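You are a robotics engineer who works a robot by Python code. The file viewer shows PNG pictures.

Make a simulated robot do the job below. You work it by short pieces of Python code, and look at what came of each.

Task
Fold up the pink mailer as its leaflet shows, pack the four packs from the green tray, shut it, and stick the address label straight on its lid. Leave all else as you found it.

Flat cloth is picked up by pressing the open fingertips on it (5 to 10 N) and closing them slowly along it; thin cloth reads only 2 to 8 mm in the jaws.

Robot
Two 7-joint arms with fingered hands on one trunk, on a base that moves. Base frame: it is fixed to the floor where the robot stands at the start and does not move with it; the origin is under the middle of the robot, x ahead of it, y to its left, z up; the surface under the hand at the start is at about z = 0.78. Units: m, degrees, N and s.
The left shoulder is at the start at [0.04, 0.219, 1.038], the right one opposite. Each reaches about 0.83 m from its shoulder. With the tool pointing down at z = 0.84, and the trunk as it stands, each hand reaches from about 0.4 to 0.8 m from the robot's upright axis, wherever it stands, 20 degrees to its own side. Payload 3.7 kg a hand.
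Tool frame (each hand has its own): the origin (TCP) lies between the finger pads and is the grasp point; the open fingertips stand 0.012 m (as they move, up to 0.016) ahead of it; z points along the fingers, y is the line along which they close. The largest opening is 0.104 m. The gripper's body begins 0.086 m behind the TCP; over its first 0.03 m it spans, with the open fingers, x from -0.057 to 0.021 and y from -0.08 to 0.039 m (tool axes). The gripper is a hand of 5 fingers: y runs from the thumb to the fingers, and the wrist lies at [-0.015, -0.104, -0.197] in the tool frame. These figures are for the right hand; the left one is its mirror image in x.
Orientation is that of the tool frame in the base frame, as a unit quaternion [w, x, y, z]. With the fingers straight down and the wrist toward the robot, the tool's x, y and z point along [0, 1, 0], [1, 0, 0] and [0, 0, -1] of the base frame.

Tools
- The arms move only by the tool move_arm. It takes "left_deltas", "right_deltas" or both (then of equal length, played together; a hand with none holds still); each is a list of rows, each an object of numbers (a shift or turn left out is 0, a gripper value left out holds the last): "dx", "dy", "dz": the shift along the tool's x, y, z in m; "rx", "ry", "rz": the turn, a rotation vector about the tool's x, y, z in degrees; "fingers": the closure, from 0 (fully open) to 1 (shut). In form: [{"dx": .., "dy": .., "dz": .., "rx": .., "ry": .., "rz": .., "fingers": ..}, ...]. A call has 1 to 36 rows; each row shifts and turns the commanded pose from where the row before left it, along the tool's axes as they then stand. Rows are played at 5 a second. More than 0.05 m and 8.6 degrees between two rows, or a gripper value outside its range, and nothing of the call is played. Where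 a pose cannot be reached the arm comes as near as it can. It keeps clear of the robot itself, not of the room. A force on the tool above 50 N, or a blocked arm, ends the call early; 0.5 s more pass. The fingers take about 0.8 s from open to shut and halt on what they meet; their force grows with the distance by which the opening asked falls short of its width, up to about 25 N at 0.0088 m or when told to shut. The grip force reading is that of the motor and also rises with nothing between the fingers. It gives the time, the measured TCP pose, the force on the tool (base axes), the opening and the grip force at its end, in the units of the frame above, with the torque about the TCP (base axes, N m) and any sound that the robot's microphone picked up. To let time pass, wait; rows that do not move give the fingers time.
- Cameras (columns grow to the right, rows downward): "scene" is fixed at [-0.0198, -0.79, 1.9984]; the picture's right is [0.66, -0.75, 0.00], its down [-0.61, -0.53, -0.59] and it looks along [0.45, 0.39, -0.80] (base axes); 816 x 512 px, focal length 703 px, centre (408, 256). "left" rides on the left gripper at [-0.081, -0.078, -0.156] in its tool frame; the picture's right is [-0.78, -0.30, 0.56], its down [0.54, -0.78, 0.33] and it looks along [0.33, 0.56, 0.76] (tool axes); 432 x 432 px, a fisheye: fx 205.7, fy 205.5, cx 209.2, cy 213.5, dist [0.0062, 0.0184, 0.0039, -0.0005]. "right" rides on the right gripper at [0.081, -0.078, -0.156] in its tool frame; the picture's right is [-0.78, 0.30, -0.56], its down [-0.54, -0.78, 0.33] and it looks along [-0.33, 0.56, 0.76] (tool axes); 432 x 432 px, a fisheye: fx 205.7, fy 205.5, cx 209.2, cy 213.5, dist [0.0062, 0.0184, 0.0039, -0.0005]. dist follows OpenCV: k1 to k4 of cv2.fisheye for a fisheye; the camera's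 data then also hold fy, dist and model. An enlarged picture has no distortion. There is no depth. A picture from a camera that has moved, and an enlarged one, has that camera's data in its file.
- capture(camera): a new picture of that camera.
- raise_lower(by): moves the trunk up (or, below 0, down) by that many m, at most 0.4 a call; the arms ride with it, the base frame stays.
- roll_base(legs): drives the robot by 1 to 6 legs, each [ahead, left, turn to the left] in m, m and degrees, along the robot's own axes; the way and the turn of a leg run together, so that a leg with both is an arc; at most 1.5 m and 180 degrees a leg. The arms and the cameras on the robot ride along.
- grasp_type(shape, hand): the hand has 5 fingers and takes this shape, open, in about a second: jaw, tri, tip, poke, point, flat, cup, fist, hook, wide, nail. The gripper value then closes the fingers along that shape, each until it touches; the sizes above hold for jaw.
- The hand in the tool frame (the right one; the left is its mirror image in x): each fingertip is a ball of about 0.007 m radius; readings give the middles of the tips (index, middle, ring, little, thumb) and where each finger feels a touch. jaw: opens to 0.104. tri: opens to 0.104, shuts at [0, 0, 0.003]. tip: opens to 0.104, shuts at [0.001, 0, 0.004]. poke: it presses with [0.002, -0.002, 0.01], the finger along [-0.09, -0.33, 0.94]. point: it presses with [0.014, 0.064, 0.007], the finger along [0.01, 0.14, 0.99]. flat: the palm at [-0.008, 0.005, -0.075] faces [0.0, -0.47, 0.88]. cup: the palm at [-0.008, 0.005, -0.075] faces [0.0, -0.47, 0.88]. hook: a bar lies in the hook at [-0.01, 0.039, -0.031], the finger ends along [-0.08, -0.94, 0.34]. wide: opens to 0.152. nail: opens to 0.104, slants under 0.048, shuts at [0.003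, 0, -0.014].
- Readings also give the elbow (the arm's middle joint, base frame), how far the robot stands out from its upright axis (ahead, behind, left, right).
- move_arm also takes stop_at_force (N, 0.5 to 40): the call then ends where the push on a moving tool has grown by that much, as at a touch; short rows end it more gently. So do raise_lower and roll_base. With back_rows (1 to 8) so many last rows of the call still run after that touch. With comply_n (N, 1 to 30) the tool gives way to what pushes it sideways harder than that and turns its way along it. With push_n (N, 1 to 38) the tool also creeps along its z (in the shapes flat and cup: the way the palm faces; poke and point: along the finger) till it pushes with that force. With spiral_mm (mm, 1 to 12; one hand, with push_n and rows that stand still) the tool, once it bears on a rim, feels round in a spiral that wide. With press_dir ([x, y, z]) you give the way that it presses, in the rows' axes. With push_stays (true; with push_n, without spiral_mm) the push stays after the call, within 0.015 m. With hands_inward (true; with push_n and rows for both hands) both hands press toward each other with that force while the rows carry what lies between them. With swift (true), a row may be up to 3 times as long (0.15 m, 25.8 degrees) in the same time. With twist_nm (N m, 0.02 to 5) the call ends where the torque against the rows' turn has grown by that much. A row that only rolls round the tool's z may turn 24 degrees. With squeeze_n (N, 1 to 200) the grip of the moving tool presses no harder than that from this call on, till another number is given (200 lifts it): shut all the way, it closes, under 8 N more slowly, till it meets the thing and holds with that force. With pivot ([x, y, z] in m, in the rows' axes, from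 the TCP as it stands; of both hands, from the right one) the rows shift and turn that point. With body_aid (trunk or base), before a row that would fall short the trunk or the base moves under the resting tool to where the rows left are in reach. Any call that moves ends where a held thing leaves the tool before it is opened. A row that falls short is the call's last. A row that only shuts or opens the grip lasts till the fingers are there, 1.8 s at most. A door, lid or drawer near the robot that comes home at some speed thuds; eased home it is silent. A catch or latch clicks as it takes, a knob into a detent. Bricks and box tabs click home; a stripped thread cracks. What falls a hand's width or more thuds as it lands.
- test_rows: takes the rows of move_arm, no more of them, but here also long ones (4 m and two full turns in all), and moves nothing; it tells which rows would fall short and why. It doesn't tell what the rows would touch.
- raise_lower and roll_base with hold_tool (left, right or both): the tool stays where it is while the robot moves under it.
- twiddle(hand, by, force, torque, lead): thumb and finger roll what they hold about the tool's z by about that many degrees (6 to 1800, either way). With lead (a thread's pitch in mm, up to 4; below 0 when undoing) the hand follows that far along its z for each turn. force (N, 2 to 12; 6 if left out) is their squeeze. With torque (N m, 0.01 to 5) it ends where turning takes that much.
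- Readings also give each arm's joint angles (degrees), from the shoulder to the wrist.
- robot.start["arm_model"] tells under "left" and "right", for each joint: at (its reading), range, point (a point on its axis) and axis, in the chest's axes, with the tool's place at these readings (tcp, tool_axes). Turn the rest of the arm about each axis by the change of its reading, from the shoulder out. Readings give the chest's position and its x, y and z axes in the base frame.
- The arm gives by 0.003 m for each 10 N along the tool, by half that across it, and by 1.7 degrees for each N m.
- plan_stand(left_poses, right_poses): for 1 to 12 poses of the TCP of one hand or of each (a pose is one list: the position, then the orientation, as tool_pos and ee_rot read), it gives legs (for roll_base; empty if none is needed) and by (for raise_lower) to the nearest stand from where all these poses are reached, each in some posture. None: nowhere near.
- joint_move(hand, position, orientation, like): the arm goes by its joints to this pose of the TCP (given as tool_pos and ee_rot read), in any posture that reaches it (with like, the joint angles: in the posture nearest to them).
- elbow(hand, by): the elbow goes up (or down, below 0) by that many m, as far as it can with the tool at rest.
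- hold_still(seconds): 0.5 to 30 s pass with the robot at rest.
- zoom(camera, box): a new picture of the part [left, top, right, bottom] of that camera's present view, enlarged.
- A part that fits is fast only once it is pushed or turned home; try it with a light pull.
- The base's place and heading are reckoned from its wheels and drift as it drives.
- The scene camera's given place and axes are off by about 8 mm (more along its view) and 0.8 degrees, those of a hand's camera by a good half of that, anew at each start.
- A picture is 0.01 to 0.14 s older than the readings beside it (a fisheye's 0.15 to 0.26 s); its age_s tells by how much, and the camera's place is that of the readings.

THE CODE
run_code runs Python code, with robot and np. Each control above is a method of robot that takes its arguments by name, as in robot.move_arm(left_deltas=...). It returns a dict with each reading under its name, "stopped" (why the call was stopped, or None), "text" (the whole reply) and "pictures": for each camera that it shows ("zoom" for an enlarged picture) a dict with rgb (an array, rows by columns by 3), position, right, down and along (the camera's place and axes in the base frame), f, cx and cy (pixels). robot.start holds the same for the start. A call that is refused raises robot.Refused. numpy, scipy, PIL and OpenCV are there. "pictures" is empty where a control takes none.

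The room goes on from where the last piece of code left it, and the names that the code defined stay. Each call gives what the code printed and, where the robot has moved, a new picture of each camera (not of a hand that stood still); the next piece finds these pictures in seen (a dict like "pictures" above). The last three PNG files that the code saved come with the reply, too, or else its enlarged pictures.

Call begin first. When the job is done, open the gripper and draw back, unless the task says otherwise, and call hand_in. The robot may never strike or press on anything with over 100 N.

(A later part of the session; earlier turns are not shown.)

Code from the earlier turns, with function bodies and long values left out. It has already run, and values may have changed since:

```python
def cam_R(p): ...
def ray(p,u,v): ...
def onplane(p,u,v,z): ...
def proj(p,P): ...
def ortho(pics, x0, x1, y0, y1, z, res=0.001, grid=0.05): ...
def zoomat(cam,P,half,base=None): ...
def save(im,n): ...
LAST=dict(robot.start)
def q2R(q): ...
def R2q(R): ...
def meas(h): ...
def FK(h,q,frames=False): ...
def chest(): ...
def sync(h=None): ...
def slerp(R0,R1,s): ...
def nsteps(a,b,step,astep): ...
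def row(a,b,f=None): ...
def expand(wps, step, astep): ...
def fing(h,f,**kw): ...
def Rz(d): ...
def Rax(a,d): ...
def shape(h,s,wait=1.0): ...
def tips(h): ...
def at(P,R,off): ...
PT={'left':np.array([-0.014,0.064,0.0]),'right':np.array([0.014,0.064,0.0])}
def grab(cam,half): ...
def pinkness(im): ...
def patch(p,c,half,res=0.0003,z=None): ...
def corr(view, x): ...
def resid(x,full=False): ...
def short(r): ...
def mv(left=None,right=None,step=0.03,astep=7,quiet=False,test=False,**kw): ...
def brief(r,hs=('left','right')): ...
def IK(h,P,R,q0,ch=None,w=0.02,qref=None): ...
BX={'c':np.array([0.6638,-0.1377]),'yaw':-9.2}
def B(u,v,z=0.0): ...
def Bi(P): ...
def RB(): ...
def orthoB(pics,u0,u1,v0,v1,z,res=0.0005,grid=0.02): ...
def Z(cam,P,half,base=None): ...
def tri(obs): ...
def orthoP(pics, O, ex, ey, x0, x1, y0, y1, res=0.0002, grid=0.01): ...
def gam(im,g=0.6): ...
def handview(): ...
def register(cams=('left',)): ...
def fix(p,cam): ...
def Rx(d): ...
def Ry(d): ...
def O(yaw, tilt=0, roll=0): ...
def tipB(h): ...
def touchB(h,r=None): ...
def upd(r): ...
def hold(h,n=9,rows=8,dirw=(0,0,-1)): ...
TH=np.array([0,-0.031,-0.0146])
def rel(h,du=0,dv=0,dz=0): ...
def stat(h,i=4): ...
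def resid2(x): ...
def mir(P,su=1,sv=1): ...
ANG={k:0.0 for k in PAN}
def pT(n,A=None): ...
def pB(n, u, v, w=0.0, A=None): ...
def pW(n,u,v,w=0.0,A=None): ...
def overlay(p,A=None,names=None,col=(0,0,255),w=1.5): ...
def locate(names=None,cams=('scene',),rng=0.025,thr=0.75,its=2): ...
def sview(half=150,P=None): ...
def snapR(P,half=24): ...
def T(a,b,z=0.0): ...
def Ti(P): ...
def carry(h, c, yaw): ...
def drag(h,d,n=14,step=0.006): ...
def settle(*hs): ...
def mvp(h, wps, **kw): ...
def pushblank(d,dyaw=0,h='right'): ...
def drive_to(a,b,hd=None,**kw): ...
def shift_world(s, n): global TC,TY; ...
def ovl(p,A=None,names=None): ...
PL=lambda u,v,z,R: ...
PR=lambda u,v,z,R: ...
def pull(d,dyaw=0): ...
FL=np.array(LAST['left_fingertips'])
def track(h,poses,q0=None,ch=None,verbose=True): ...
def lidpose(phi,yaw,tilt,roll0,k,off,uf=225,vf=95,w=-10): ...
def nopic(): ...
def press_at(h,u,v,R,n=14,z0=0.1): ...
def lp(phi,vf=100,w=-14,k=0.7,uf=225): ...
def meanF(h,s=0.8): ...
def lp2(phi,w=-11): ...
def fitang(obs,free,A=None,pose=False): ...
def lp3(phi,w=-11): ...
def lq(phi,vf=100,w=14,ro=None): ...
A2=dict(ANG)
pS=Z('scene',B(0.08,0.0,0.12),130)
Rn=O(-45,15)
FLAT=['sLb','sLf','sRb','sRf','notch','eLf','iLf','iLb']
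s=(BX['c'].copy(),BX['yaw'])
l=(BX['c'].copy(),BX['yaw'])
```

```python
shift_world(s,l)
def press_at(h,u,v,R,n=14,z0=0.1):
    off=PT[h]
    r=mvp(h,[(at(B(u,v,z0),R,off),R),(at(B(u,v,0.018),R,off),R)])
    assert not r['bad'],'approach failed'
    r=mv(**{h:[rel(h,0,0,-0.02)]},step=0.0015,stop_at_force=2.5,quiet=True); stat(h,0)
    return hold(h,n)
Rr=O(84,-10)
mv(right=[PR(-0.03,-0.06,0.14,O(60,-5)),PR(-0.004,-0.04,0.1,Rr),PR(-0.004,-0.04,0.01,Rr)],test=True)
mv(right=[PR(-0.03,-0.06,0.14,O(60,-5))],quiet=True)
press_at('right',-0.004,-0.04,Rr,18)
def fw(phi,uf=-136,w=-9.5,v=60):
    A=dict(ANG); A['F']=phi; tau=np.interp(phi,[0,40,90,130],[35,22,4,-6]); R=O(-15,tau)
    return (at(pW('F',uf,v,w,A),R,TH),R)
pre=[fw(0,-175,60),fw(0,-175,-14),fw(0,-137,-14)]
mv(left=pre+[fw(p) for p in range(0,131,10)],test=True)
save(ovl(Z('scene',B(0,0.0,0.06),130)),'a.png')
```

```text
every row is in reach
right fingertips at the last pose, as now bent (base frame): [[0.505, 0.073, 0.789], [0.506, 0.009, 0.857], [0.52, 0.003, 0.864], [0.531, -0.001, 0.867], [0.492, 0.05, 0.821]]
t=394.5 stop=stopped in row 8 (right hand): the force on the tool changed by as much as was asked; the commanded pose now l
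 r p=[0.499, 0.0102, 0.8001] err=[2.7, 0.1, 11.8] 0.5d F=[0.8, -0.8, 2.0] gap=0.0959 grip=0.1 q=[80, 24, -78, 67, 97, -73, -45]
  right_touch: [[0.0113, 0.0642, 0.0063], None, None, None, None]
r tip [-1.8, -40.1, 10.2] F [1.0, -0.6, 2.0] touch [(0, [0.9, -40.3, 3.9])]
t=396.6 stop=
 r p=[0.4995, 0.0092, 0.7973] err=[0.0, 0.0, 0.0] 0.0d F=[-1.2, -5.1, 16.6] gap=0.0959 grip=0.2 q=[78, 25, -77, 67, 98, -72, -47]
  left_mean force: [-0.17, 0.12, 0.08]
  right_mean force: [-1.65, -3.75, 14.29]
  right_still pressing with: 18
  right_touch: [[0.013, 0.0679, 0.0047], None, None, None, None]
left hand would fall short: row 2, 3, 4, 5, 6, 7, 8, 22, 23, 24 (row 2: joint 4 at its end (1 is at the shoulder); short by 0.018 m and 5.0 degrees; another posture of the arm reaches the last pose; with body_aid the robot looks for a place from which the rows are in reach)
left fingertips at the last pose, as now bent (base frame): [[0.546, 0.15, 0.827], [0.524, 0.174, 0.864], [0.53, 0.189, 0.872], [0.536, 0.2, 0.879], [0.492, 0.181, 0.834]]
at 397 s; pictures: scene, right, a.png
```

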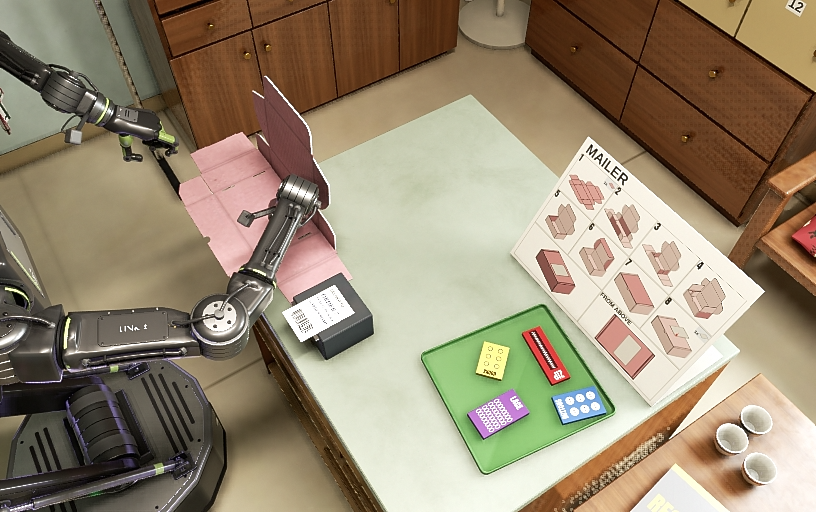

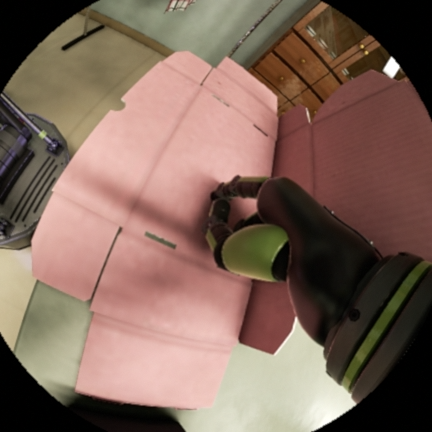

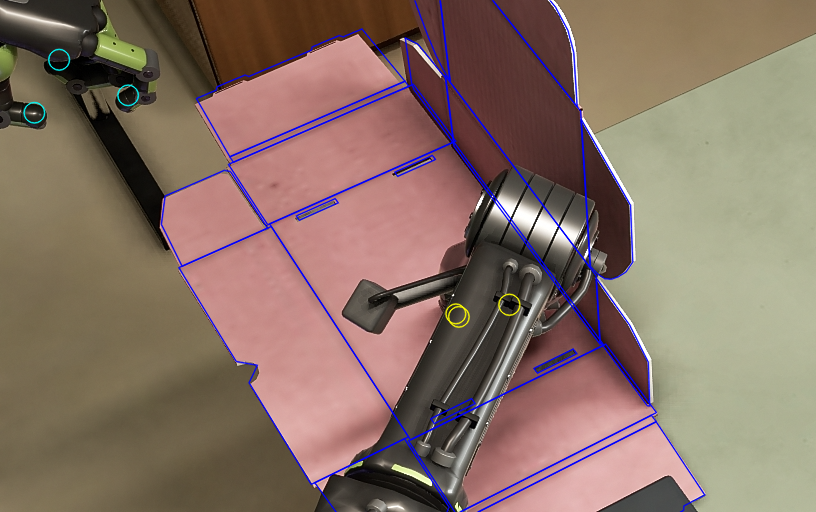

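```python
def fw(phi,uf=-136,w=-9.5,v=70):
    A=dict(ANG); A['F']=phi; tau=np.interp(phi,[0,40,90,130],[30,20,5,0]); R=O(np.interp(phi,[0,60,130],[-38,-25,-20]),tau)
    return (at(pW('F',uf,v,w,A),R,TH),R)
pre=[fw(0,-162,50),fw(0,-162,-14),fw(0,-137,-14)]
track('left',pre+[fw(p) for p in (0,30,60,90,110,130)])
mv(left=pre+[fw(p) for p in range(0,131,10)],test=True)
```

```text
[-63 140  32 138 -20 -49 126] err 0 mm 0 d elbow [-0.28  0.39  0.37] wrist [-0.27  0.18  0.17]
[-63 144  22 134 -33 -49 138] err 33 mm 3 d elbow [-0.27  0.38  0.37] wrist [-0.27  0.2   0.14]
[-63 144  23 130 -33 -45 140] err 35 mm 3 d elbow [-0.27  0.38  0.37] wrist [-0.25  0.2   0.14]
[-63 144  24 130 -32 -45 139] err 32 mm 2 d elbow [-0.27  0.38  0.37] wrist [-0.24  0.2   0.14]
[-63 144  34 131  -5 -45 123] err 12 mm 1 d elbow [-0.27  0.38  0.38] wrist [-0.24  0.17  0.17]
[-63 144  45 126  25 -44 103] err 6 mm 1 d elbow [-0.27  0.37  0.38] wrist [-0.21  0.14  0.21]
[-63 144  51 117  52 -40  81] err 14 mm 1 d elbow [-0.27  0.37  0.38] wrist [-0.17  0.13  0.24]
[-63 144  51 112  59 -39  74] err 25 mm 2 d elbow [-0.27  0.37  0.38] wrist [-0.14  0.14  0.25]
[-63 144  50 109  65 -37  69] err 39 mm 3 d elbow [-0.27  0.37  0.38] wrist [-0.13  0.15  0.25]
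left hand would fall short: row 7, 8, 22, 23 (row 7: joint 1, 2 at its end (1 is at the shoulder); short by 0.007 m and 0.0 degrees; another posture of the arm reaches the last pose; with body_aid the robot looks for a place from which the rows are in reach)
left fingertips at the last pose, as now bent (base frame): [[0.546, 0.155, 0.833], [0.523, 0.183, 0.866], [0.529, 0.198, 0.874], [0.535, 0.208, 0.881], [0.494, 0.191, 0.833]]
at 397 s; pictures: scene
```

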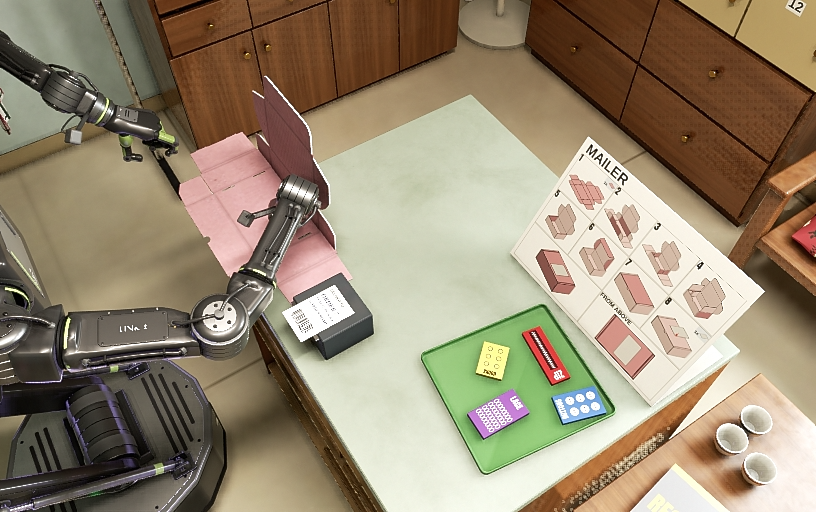

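```python
print(LAST['left_joint angles'])
Rn=O(-15,10); Pn=B(-0.16,0.36,0.22)
mv(left=[(Pn,Rn)])
q,e,ea,pts=IK('left',Pn,Rn,[70,50,-55,110,70,-85,30]); print(q,e)
r=upd(robot.joint_move(hand='left',position=[float(a) for a in Pn],orientation=R2q(Rn),like=[float(a) for a in q])); sync('left'); brief(r)
track('left',pre+[fw(p) for p in (0,30,60,90,110,130)])
mv(left=pre+[fw(p) for p in range(0,131,10)],test=True)
```

```text
[-49.7, 112.5, 53.9, 138.9, 66.9, -51.7, 55.5]
t=399.3 stop=
 l p=[0.4527, 0.5002, 1.0002] err=[-0.8, -0.0, 1.0] 0.5d F=[-0.4, 0.6, -0.1] gap=0.0471 grip=0.1 q=[-28, 81, 61, 122, 90, -76, 12]
  right_still pressing with: 18
  right_touch: [[0.0127, 0.0679, 0.005], None, None, None, None]
[ 63.56897343 101.10289127 -41.03123479 122.15042301  97.62886597
 -60.52498364  12.16105306] 1.621222428434089e-05
t=403.0 stop=
 l p=[0.4542, 0.4998, 0.9989] err=[0.0, 0.0, 0.0] 0.0d F=[-0.5, -0.2, -0.5] gap=0.0471 grip=0.0 q=[-66, 81, 91, 124, 91, -66, 12]
 r p=[0.4981, 0.009, 0.7961] err=[-1.4, -0.2, -1.2] 0.1d F=[-1.5, -4.9, 17.7] gap=0.0959 grip=0.0 q=[75, 24, -75, 66, 96, -71, -48]
  right_still pressing with: 18
  right_touch: [[0.0134, 0.068, 0.004], None, None, None, None]
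[-63 144  27 136 -26 -51 133] err 8 mm 1 d elbow [-0.27  0.38  0.4 ] wrist [-0.27  0.18  0.18]
[-63 144  20 132 -35 -47 141] err 50 mm 4 d elbow [-0.27  0.38  0.4 ] wrist [-0.26  0.21  0.16]
[-63 144  21 129 -36 -44 142] err 52 mm 4 d elbow [-0.27  0.38  0.4 ] wrist [-0.24  0.21  0.16]
[-63 144  22 129 -35 -44 142] err 49 mm 4 d elbow [-0.27  0.38  0.4 ] wrist [-0.24  0.21  0.16]
[-63 144  31 130 -10 -43 127] err 28 mm 2 d elbow [-0.27  0.38  0.4 ] wrist [-0.24  0.18  0.19]
[-63 144  41 126  19 -41 108] err 19 mm 1 d elbow [-0.27  0.38  0.4 ] wrist [-0.21  0.15  0.22]
[-63 144  47 117  46 -37  86] err 26 mm 2 d elbow [-0.27  0.37  0.4 ] wrist [-0.17  0.15  0.25]
[-63 144  47 113  54 -35  79] err 36 mm 3 d elbow [-0.27  0.37  0.4 ] wrist [-0.15  0.15  0.26]
[-63 144  47 110  60 -34  73] err 51 mm 4 d elbow [-0.27  0.37  0.4 ] wrist [-0.13  0.16  0.26]
every row is in reach
left fingertips at the last pose, as now bent (base frame): [[0.546, 0.155, 0.833], [0.523, 0.183, 0.866], [0.529, 0.198, 0.874], [0.535, 0.208, 0.881], [0.494, 0.19, 0.833]]
at 403 s; pictures: scene, left
```

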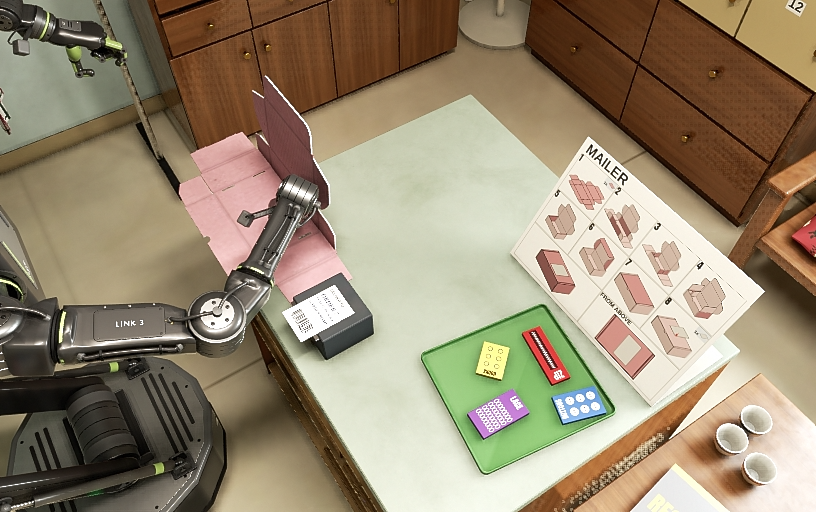

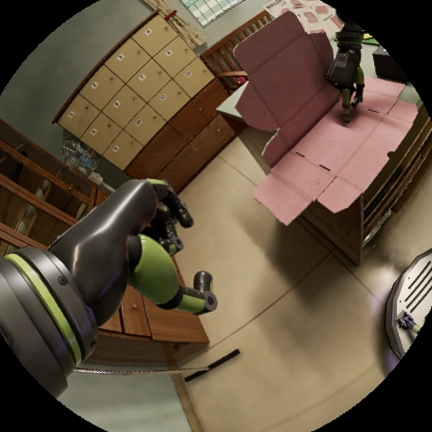

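```python
Rn=O(-10,20); Pn=B(-0.04,0.38,0.16)
q,e,ea,pts=IK('left',Pn,Rn,[55,35,-35,90,60,-70,30],w=0.0); print(np.round(q),e,np.round(Bi(pts[3]),2))
r=upd(robot.joint_move(hand='left',position=[float(a) for a in Pn],orientation=R2q(Rn),like=[float(a) for a in q])); sync('left'); brief(r)
track('left',pre+[fw(p) for p in (0,30,60,90,110,130)])
mv(left=[(B(-0.12,0.2,0.13),O(-30,25))]+pre+[fw(p) for p in range(0,131,10)],test=True)
```

```text
[ 22.  82. -14. 110.  71. -45.  17.] 7.102488536135547e-08 [-0.47  0.51  0.26]
t=406.6 stop=
 l p=[0.5753, 0.4898, 0.9381] err=[0.0, 0.0, 0.0] 0.0d F=[-0.4, -0.4, -0.7] gap=0.0471 grip=0.1 q=[19, 83, -11, 110, 72, -44, 17]
 r p=[0.4985, 0.0098, 0.7966] err=[-1.0, 0.6, -0.7] 0.3d F=[-1.0, -4.1, 18.2] gap=0.0 grip=0.1 q=[75, 24, -76, 65, 96, -71, -48]
  right_still pressing with: 18
  right_touch: [[0.013, 0.0693, 0.0051], None, None, None, None]
[ 20  46 -41 135  20 -49  31] err 0 mm 0 d elbow [-0.42  0.42  0.09] wrist [-0.27  0.18  0.17]
[ 12  44 -43 128  13 -38  30] err 0 mm 0 d elbow [-0.45  0.41  0.07] wrist [-0.27  0.18  0.11]
[ 17  44 -45 123  16 -37  29] err 0 mm 0 d elbow [-0.43  0.41  0.07] wrist [-0.25  0.18  0.11]
[ 17  44 -44 124  17 -38  29] err 0 mm 0 d elbow [-0.43  0.41  0.07] wrist [-0.25  0.18  0.11]
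[ 27  41 -47 128  19 -57  35] err 0 mm 0 d elbow [-0.39  0.4   0.08] wrist [-0.24  0.15  0.16]
[ 45  40 -57 124  27 -71  46] err 0 mm 0 d elbow [-0.32  0.39  0.13] wrist [-0.21  0.13  0.21]
[ 62  38 -68 114  41 -73  48] err 0 mm 0 d elbow [-0.28  0.38  0.18] wrist [-0.16  0.12  0.24]
[ 65  36 -70 107  44 -73  47] err 0 mm 0 d elbow [-0.27  0.37  0.19] wrist [-0.13  0.11  0.24]
[ 66  33 -70 101  46 -72  44] err 0 mm 0 d elbow [-0.26  0.36  0.19] wrist [-0.11  0.11  0.24]
every row is in reach
left fingertips at the last pose, as now bent (base frame): [[0.547, 0.154, 0.834], [0.524, 0.182, 0.867], [0.53, 0.197, 0.875], [0.536, 0.207, 0.882], [0.495, 0.189, 0.834]]
at 407 s; pictures: scene, right, left
```

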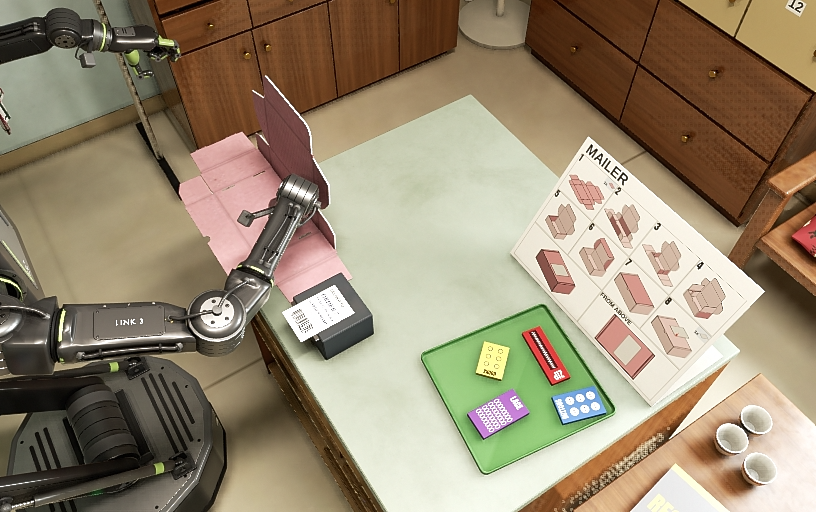

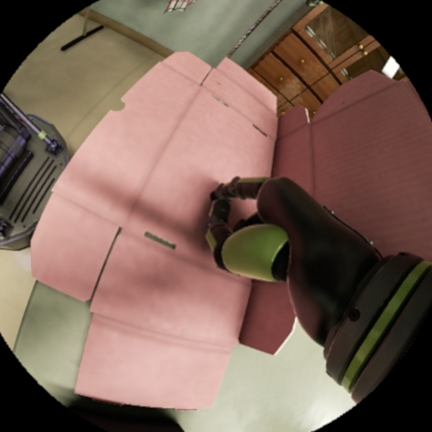

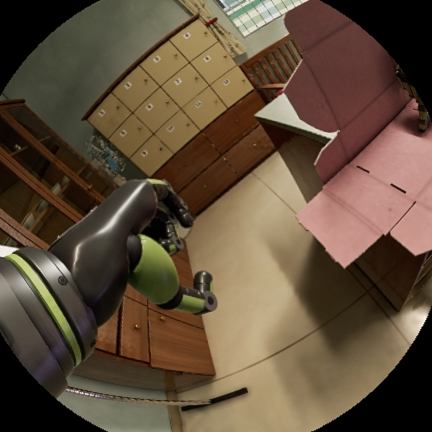

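```python
r=upd(robot.elbow(hand='left',by=-0.12)); sync('left'); print(LAST['left_joint angles'])
mvp('left',[(B(-0.12,0.2,0.13),O(-30,25)),pre[0]])
r=mv(left=pre[1:],step=0.008,stop_at_force=3,quiet=True); stat('left'); print(LAST['left_joint angles'])
ims=[Z('left',B(-0.135,0.07,0),45)['rgb']]
if not r['bad']:
    for phis in ((5,10),(15,20,25,30,35,40)):
        r=mv(left=[fw(p) for p in phis],step=0.005,quiet=True); print(phis[-1],meanF('left')); stat('left'); ims.append(Z('left',tips('left')[4],45)['rgb'])
A=dict(ANG); A['F']=40
save(np.hstack(ims),'a.png'); save(ovl(Z('scene',B(-0.04,0.03,0.04),110),A),'b.png')
```

```text
[17.4, 59.3, 8.9, 109.9, 62.6, -67.3, 5.0]
l tip [-138.2, 69.1, -15.0] F [-0.4, -0.3, 0.4] touch []
[4.6, 29.9, -26.1, 123.9, 28.8, -44.2, 2.5]
10 [ 0.    0.75 -1.85]
l tip [-136.9, 69.6, 2.0] F [-0.6, 1.7, -1.8] touch [(4, [-136.2, 68.4, 8.1])]
40 [-1.43  1.44 -4.68]
l tip [-127.5, 69.3, 30.7] F [-2.6, 0.7, -4.8] touch [(4, [-123.4, 69.8, 35.5])]
at 421 s; pictures: scene, right, left, a.png, b.png
```

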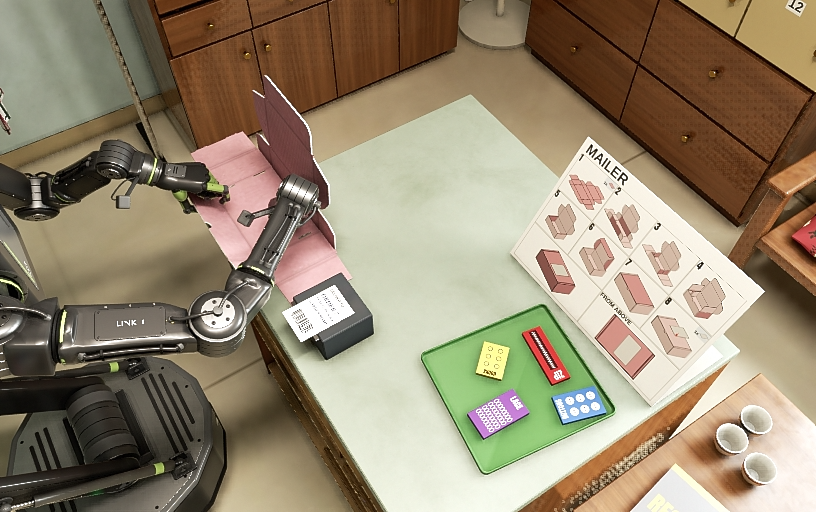

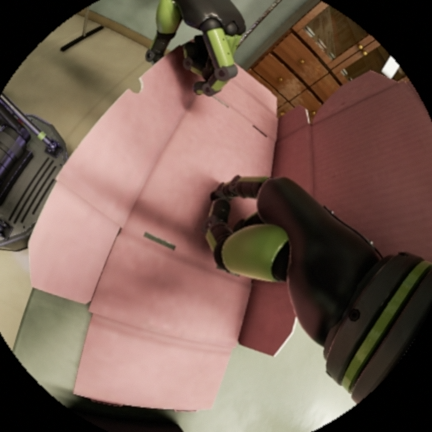

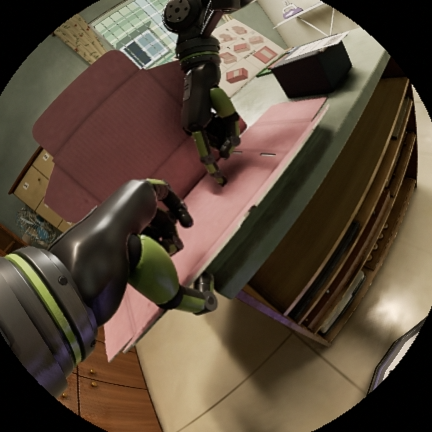

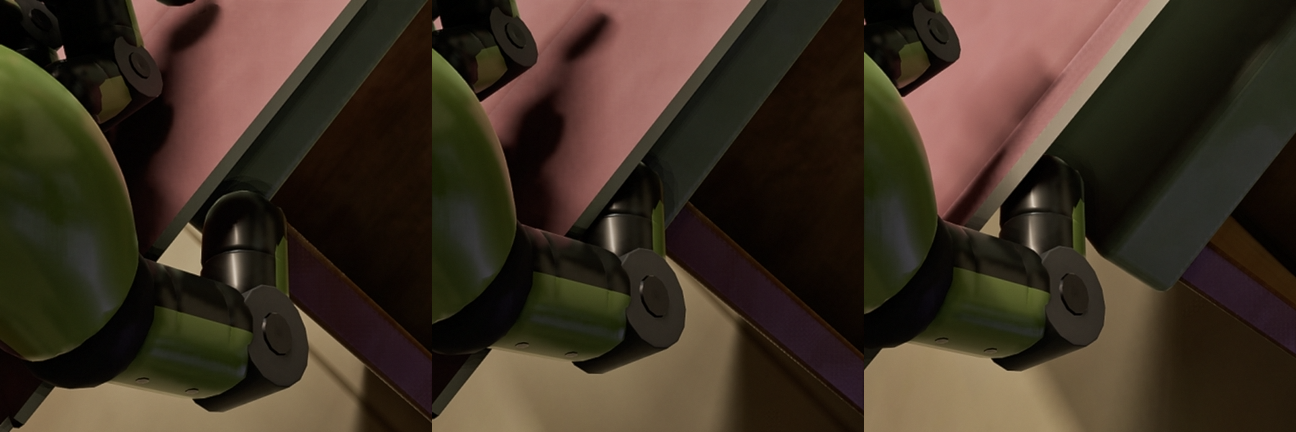

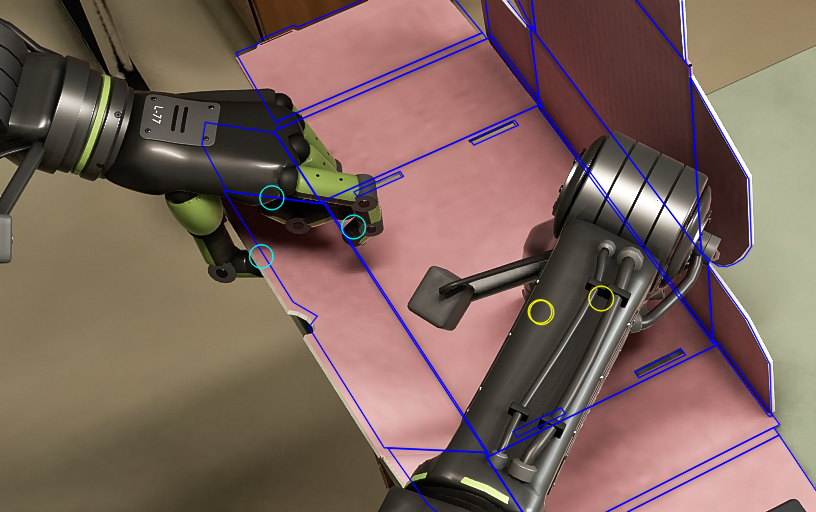

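```python
for phis in (range(45,81,5),range(85,111,5)):
    r=mv(left=[fw(p) for p in phis],step=0.005,quiet=True); print(phis[-1],meanF('left'),LAST['right_mean force']); stat('left')
    if r['bad']: break
A=dict(ANG); A['F']=108
save(np.hstack([Z('left',B(-0.05,0.0,0.05),70)['rgb'],Z('right',B(-0.05,-0.08,0.05),90)['rgb']]),'a.png'); save(ovl(Z('scene',B(-0.02,0.0,0.04),110),A,['F','eFL','eFR','base']),'b.png')
```

```text
80 [-3.5   0.9  -1.86] [0.79, -1.05, 16.86]
l tip [-94.9, 67.9, 59.3] F [-2.8, 0.5, -1.6] touch [(4, [-89.6, 67.2, 59.8])]
110 [-4.19 -0.06 -0.54] [1.36, -0.2, 16.86]
l tip [-63.7, 66.8, 61.1] F [-4.2, -0.8, -0.3] touch [(4, [-56.4, 68.1, 53.1])]
at 428 s; pictures: scene, right, left, a.png, b.png
```

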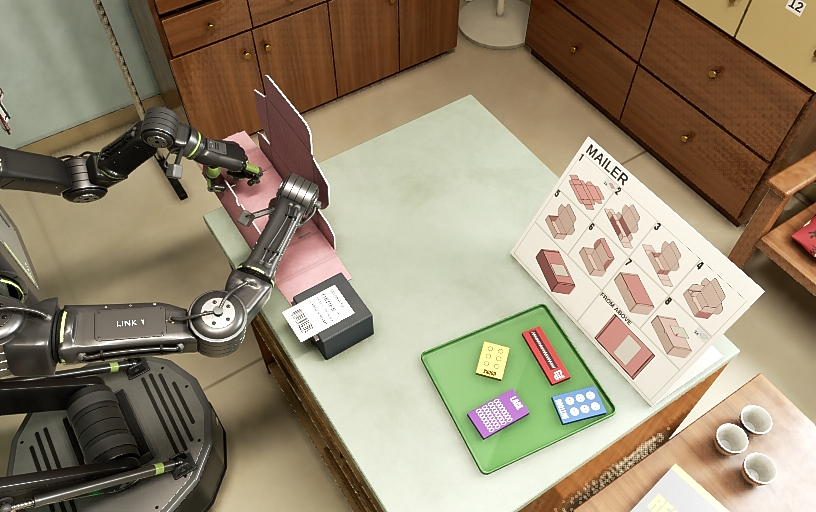

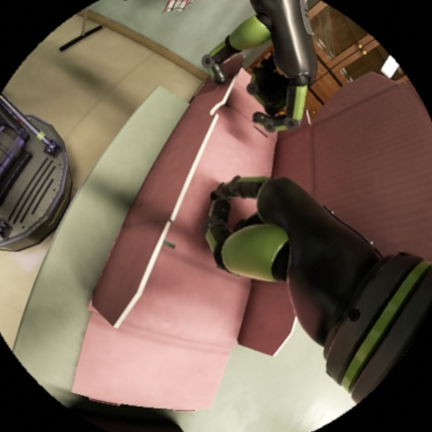

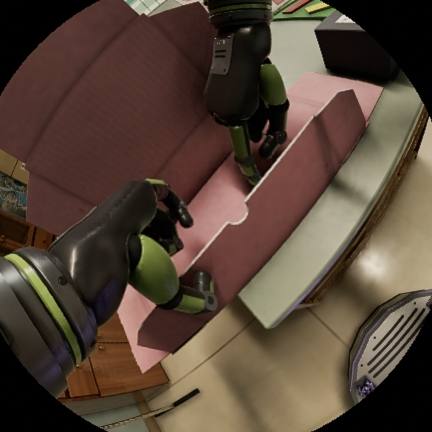

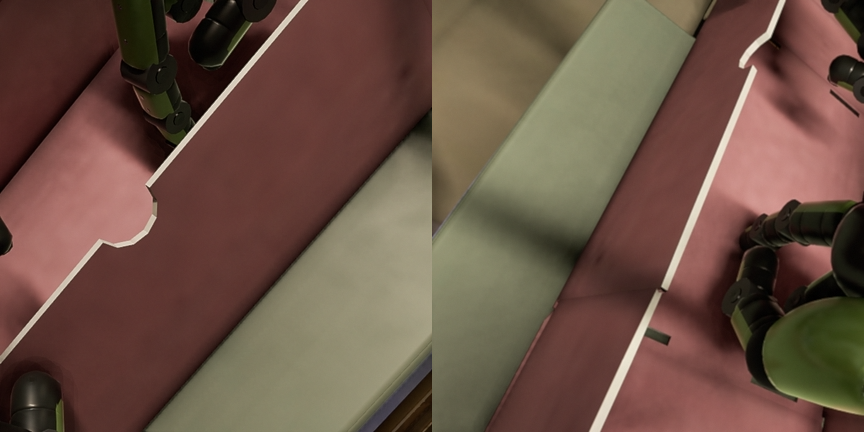

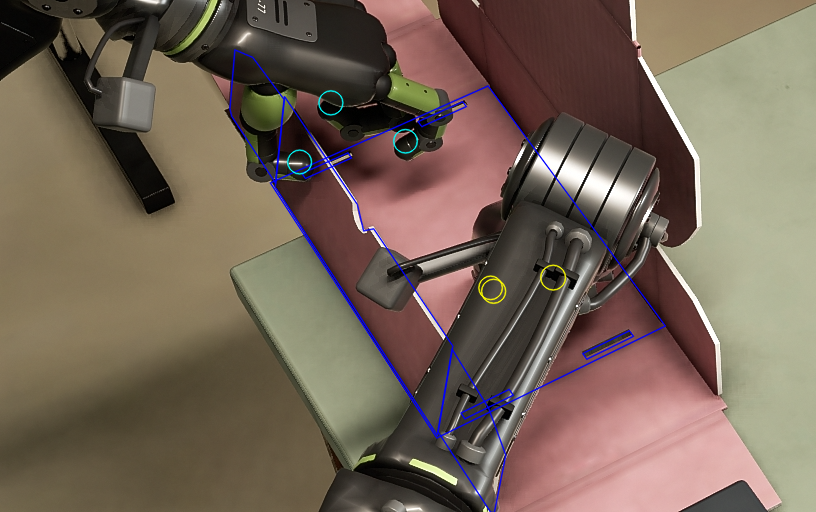

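```python
r=mv(left=[fw(p) for p in (114,118,122,126,128)],step=0.004,quiet=True,stop_at_force=4); print(meanF('left',2),LAST['right_mean force']); stat('left')
A=dict(ANG); A['F']=125; im1=ovl(Z('scene',B(-0.02,0.0,0.04),90),A,['F','eFL','eFR'])
r=mv(left=[fw(p) for p in (120,110,100,90,80,72)],step=0.008,quiet=True); print(meanF('left',1))
A['F']=90
save(np.hstack([im1,ovl(Z('scene',B(-0.02,0.0,0.04),90),A,['F','eFL','eFR'])]),'b.png')
pL=Z('left',B(-0.07,0.0,0.05),70); pR=Z('right',B(-0.07,-0.08,0.05),90)
save(np.hstack([ovl(pL,A,['F','eFR']),ovl(pR,A,['F','eFR'])]),'a.png')
```

```text
[-4.13 -0.11  1.28] [1.46, -0.16, 18.37]
l tip [-44.1, 66.1, 56.6] F [-3.7, 0.3, 1.6] touch [(4, [-38.2, 67.3, 46.7])]
[ 0.24 -0.05 -0.07]
at 436 s; pictures: scene, right, left, b.png, a.png
```

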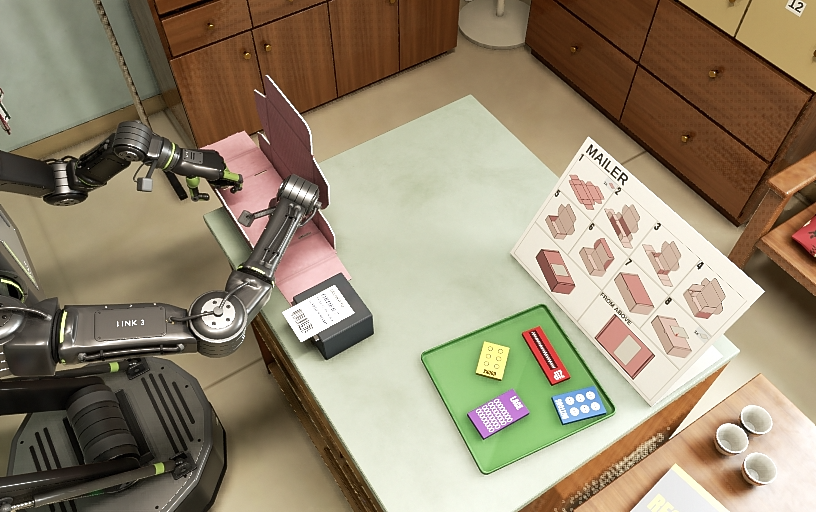

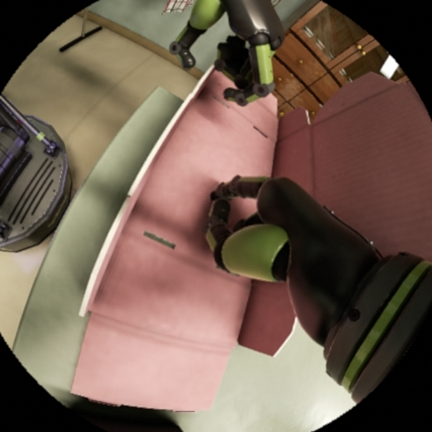

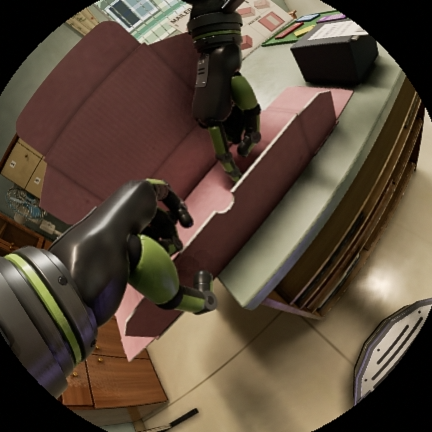

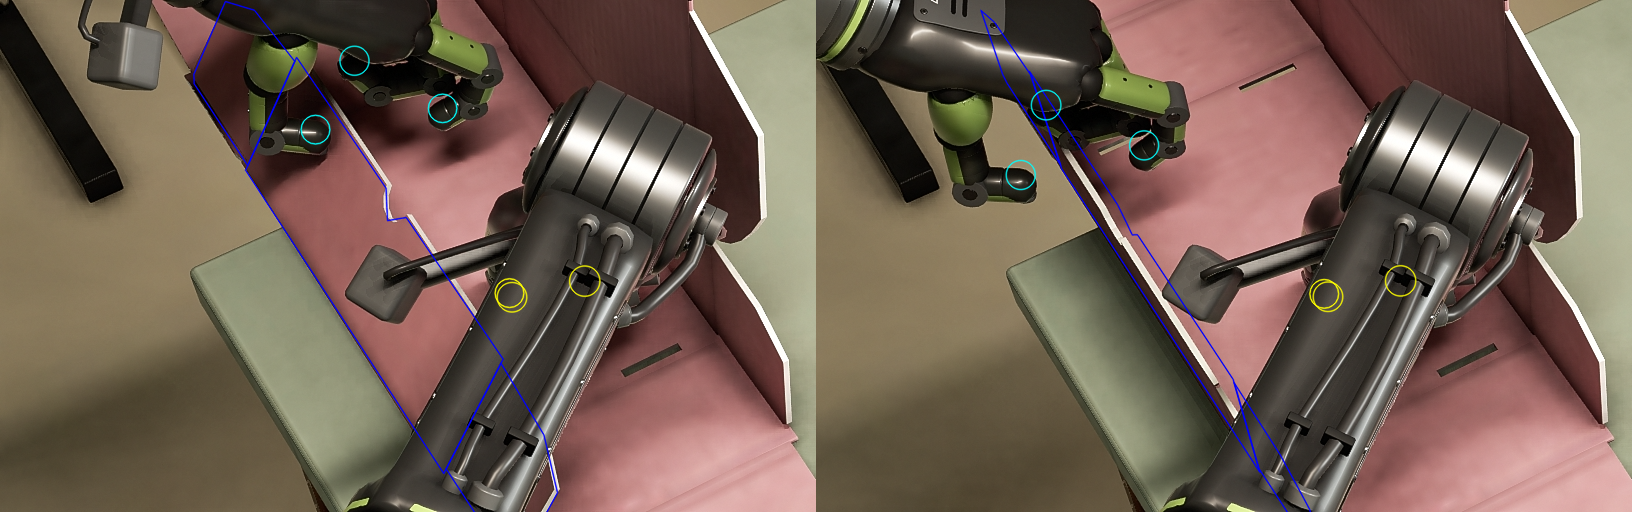

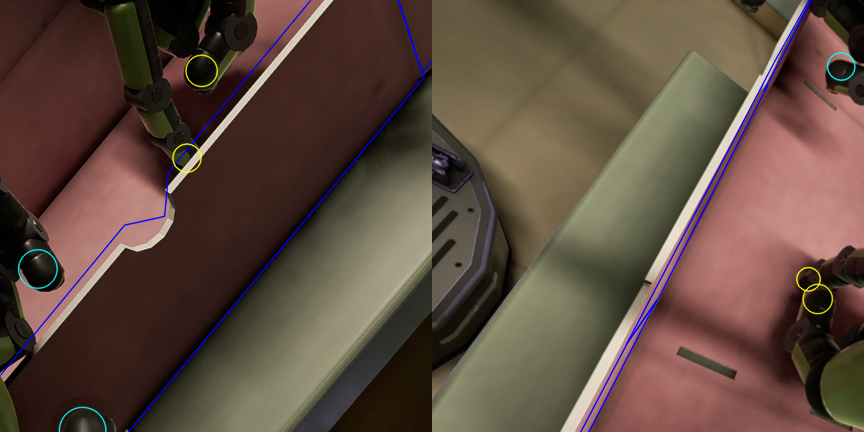

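```python
mv(left=[rel('left',0.008,0,0.0),rel('left',0.008,0.0,0.05),(B(-0.03,0.24,0.15),O(-45,0))],step=0.02,quiet=True)
shape('left','point',1.0); settle('left')
pS=Z('scene',B(0.0,0.05,0.04),90); A=dict(ANG); A['F']=83
save(ovl(pS,A),'b.png')
def earpose(h,n,psi,yaw,r=0.052,z=0.048,w=-8.5,tilt=0):
    A=dict(ANG); A[n]=psi; su=1 if n[1]=='K' else -1; sv=1 if n[2]=='L' else -1
    R=O(yaw,tilt); return (at(pW(n,su*(74.5+z*1000-1.5),sv*(112.5+r*1000),w,A),R,PT[h]),R)
def ek(psi,**k): return earpose('left','eKL',psi,np.interp(psi,[0,60,130],[-55,-52,-45]),**k)
pre=[ek(0,r=0.11,w=-16,z=0.09),ek(0,r=0.10,w=-16),ek(0,r=0.058,w=-14)]
mv(left=pre+[ek(p) for p in range(0,131,10)],test=True)
```

```text
every row is in reach
left fingertips at the last pose, as now bent (base frame): [[0.57, 0.188, 0.83], [0.555, 0.26, 0.889], [0.566, 0.27, 0.894], [0.577, 0.276, 0.898], [0.55, 0.213, 0.857]]
at 443 s; pictures: scene, left, b.png
```

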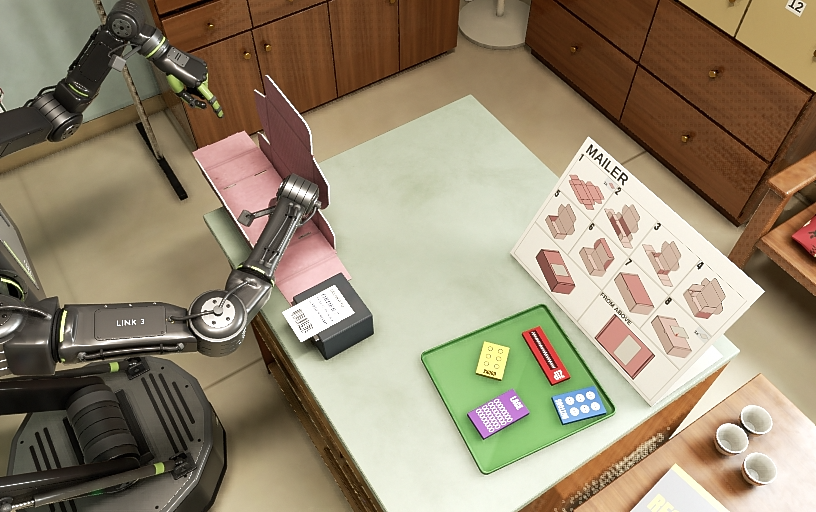

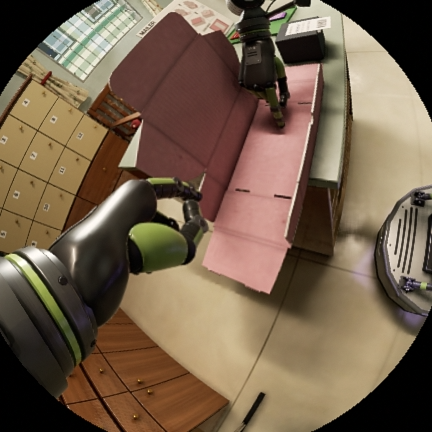

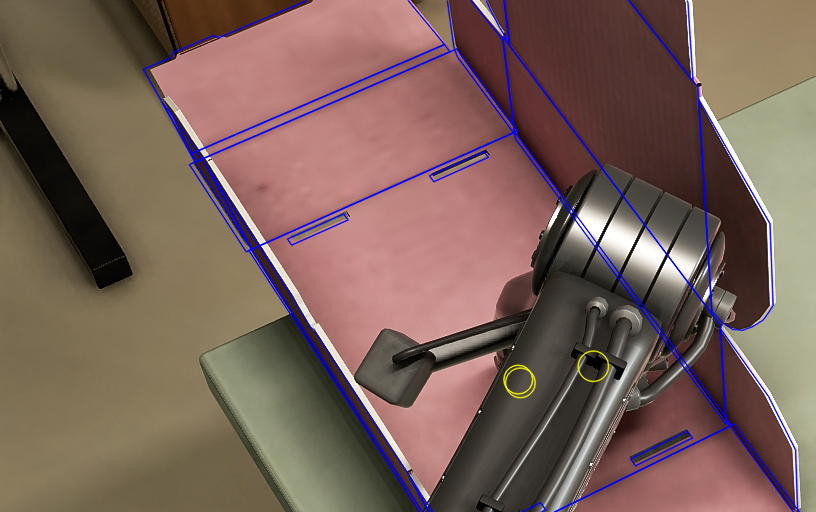

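```python
ANG.update(F=86); BX['c']=BX['c']+RB()[:2,:2]@[0.001,0.0005]
mvp('left',pre[:2],step=0.02)
r=mv(left=pre[2:],step=0.006,stop_at_force=3,quiet=True); stat('left',0)
ims=[]
if not r['bad']:
  for ps in (range(0,46,9),range(54,91,9),range(99,127,9)):
    r=mv(left=[ek(p) for p in ps],step=0.006,quiet=True); print(ps[-1],meanF('left')); stat('left',0)
    A=dict(ANG); A['eKL']=ps[-1]; ims.append(ovl(Z('left',B(0.04,0.11,0.04),70),A,['K','eKL','base']))
    if r['bad']: break
save(np.hstack(ims),'a.png'); save(ovl(Z('scene',B(0.02,0.08,0.05),80),A),'b.png')
```

```text
l tip [90.1, 170.2, 46.5] F [-0.3, 0.4, -0.1] touch []
45 [1.44 0.86 0.04]
l tip [47.1, 156.1, 48.5] F [2.1, 1.4, -0.1] touch [(0, [42.0, 152.3, 48.9])]
90 [0.24 0.48 0.11]
l tip [26.1, 122.7, 52.6] F [0.4, 0.3, 0.4] touch [(0, [27.0, 114.5, 53.7])]
126 [-0.35  1.11  0.38]
l tip [29.4, 88.4, 50.1] F [0.2, 0.6, -0.2] touch [(0, [33.6, 82.6, 50.6])]
at 459 s; pictures: scene, right, left, a.png, b.png
```

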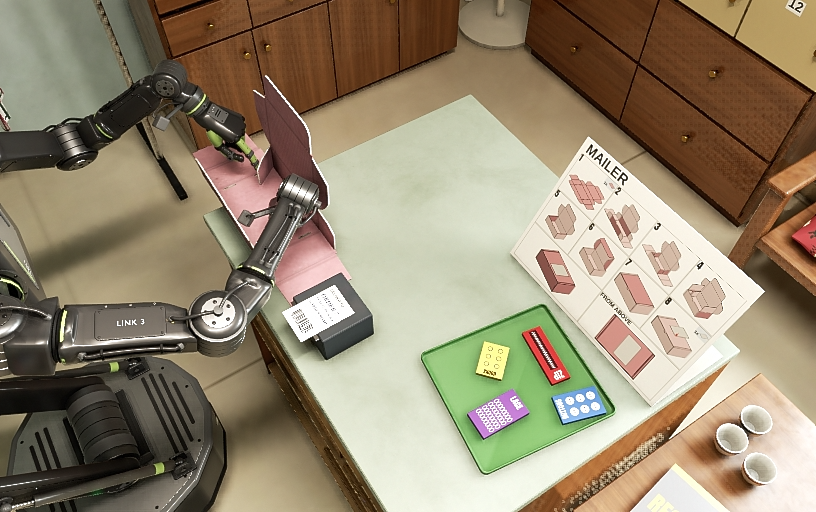

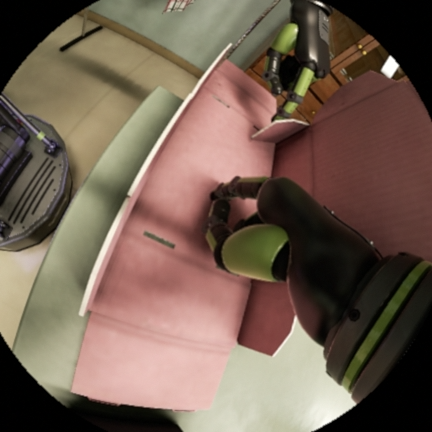

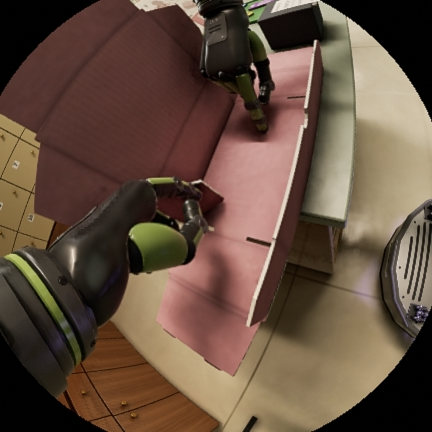

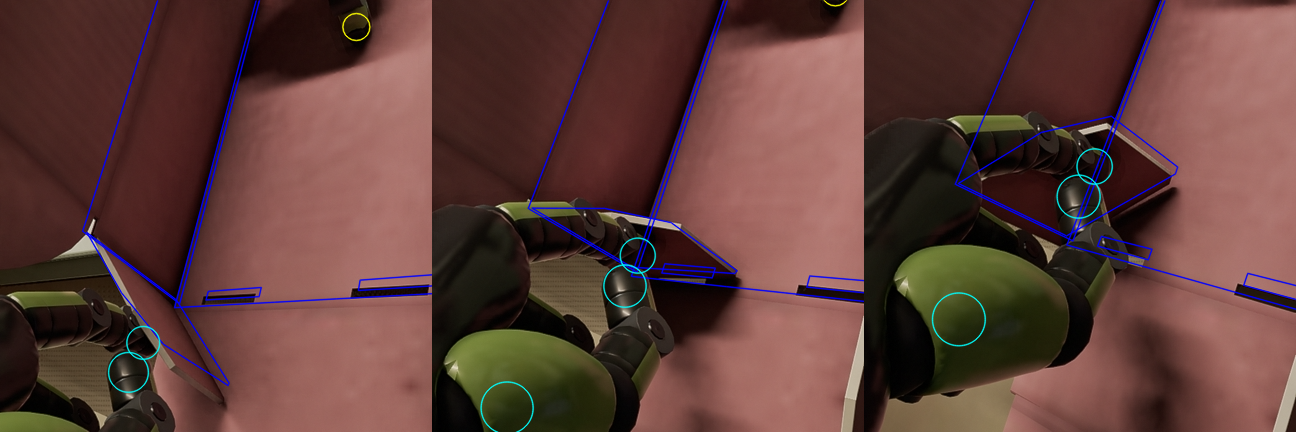

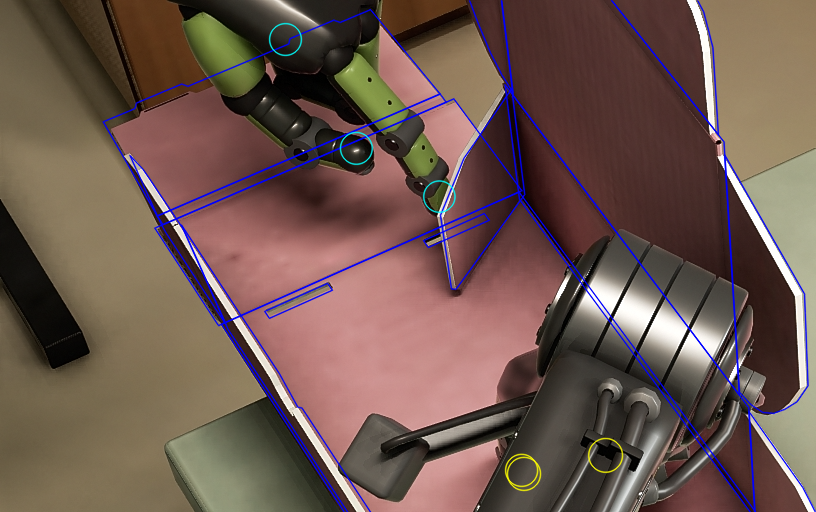

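```python
r=mv(left=[ek(p) for p in (115,100,85,70)]+[ek(70,z=0.11,w=-20)],step=0.01,quiet=True)
A=dict(ANG); A['eKL']=90; im1=ovl(Z('scene',B(0.0,0.1,0.04),68),A,['K','eKL','F','eFL'])
def ef(psi,**k): return earpose('left','eFL',psi,np.interp(psi,[0,40,90,130],[-45,-60,-85,-90]),**k)
pre=[ef(0,w=-22,z=0.12),ef(0,w=-18)]
mv(left=pre+[ef(p) for p in range(0,131,10)],test=True)
save(im1,'a.png')
```

```text
every row is in reach
left fingertips at the last pose, as now bent (base frame): [[0.51, 0.204, 0.829], [0.551, 0.266, 0.887], [0.566, 0.265, 0.892], [0.577, 0.261, 0.896], [0.514, 0.236, 0.856]]
at 462 s; pictures: scene, left, a.png
```

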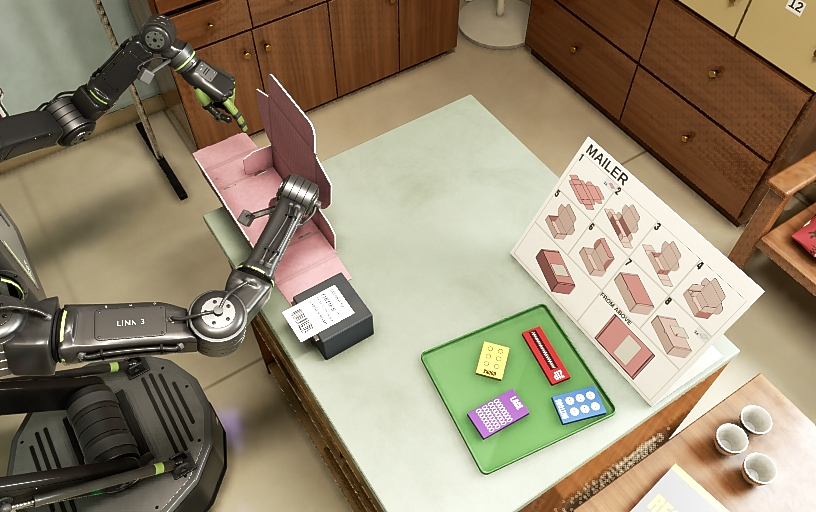

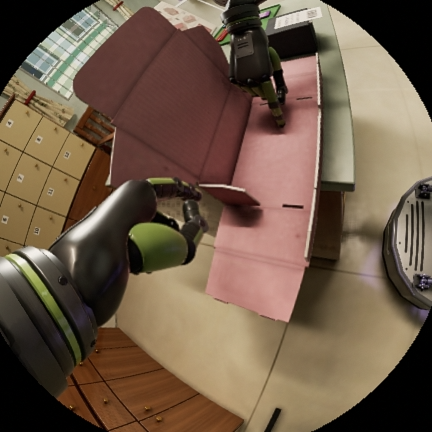

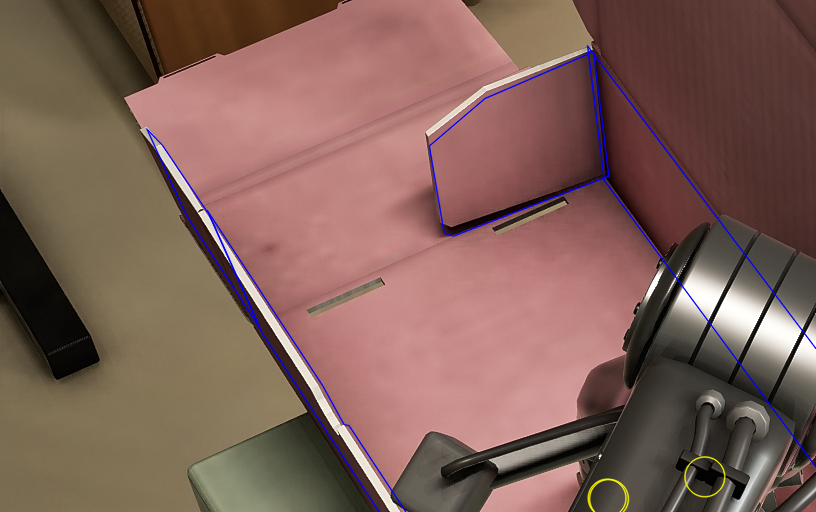

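```python
ANG.update(eKL=87)
mvp('left',pre[:1],step=0.025)
r=mv(left=pre[1:],step=0.008,quiet=True); stat('left',0)
ims=[]
if not r['bad']:
  for ps in (range(0,64,9),range(72,127,9)):
    r=mv(left=[ef(p,z=0.05) for p in ps],step=0.006,quiet=True); print(ps[-1],meanF('left')); stat('left',0)
    if r['bad']: break
A=dict(ANG); A['eFL']=126; ims.append(ovl(Z('scene',B(0.0,0.1,0.04),68),A,['K','eKL','F','eFL']))
if not r['bad']: r=mv(left=[ef(p,z=0.05) for p in (115,100,85,70)]+[ef(70,z=0.12,w=-20)],step=0.01,quiet=True)
A['eFL']=90; ims.append(ovl(Z('scene',B(0.0,0.1,0.04),68),A,['K','eKL','F','eFL']))
save(np.hstack(ims),'a.png')
```

```text
l tip [-97.3, 166.2, 46.6] F [-0.5, 0.6, -0.4] touch []
63 [-1.62  2.27 -0.81]
l tip [-37.3, 144.9, 53.1] F [-0.9, 1.6, -0.8] touch [(0, [-31.4, 138.0, 51.9])]
126 [0.58 1.03 0.02]
l tip [-33.0, 90.7, 52.3] F [0.4, 2.3, 0.1] touch [(0, [-37.4, 83.6, 55.2])]
at 480 s; pictures: scene, right, left, a.png
```

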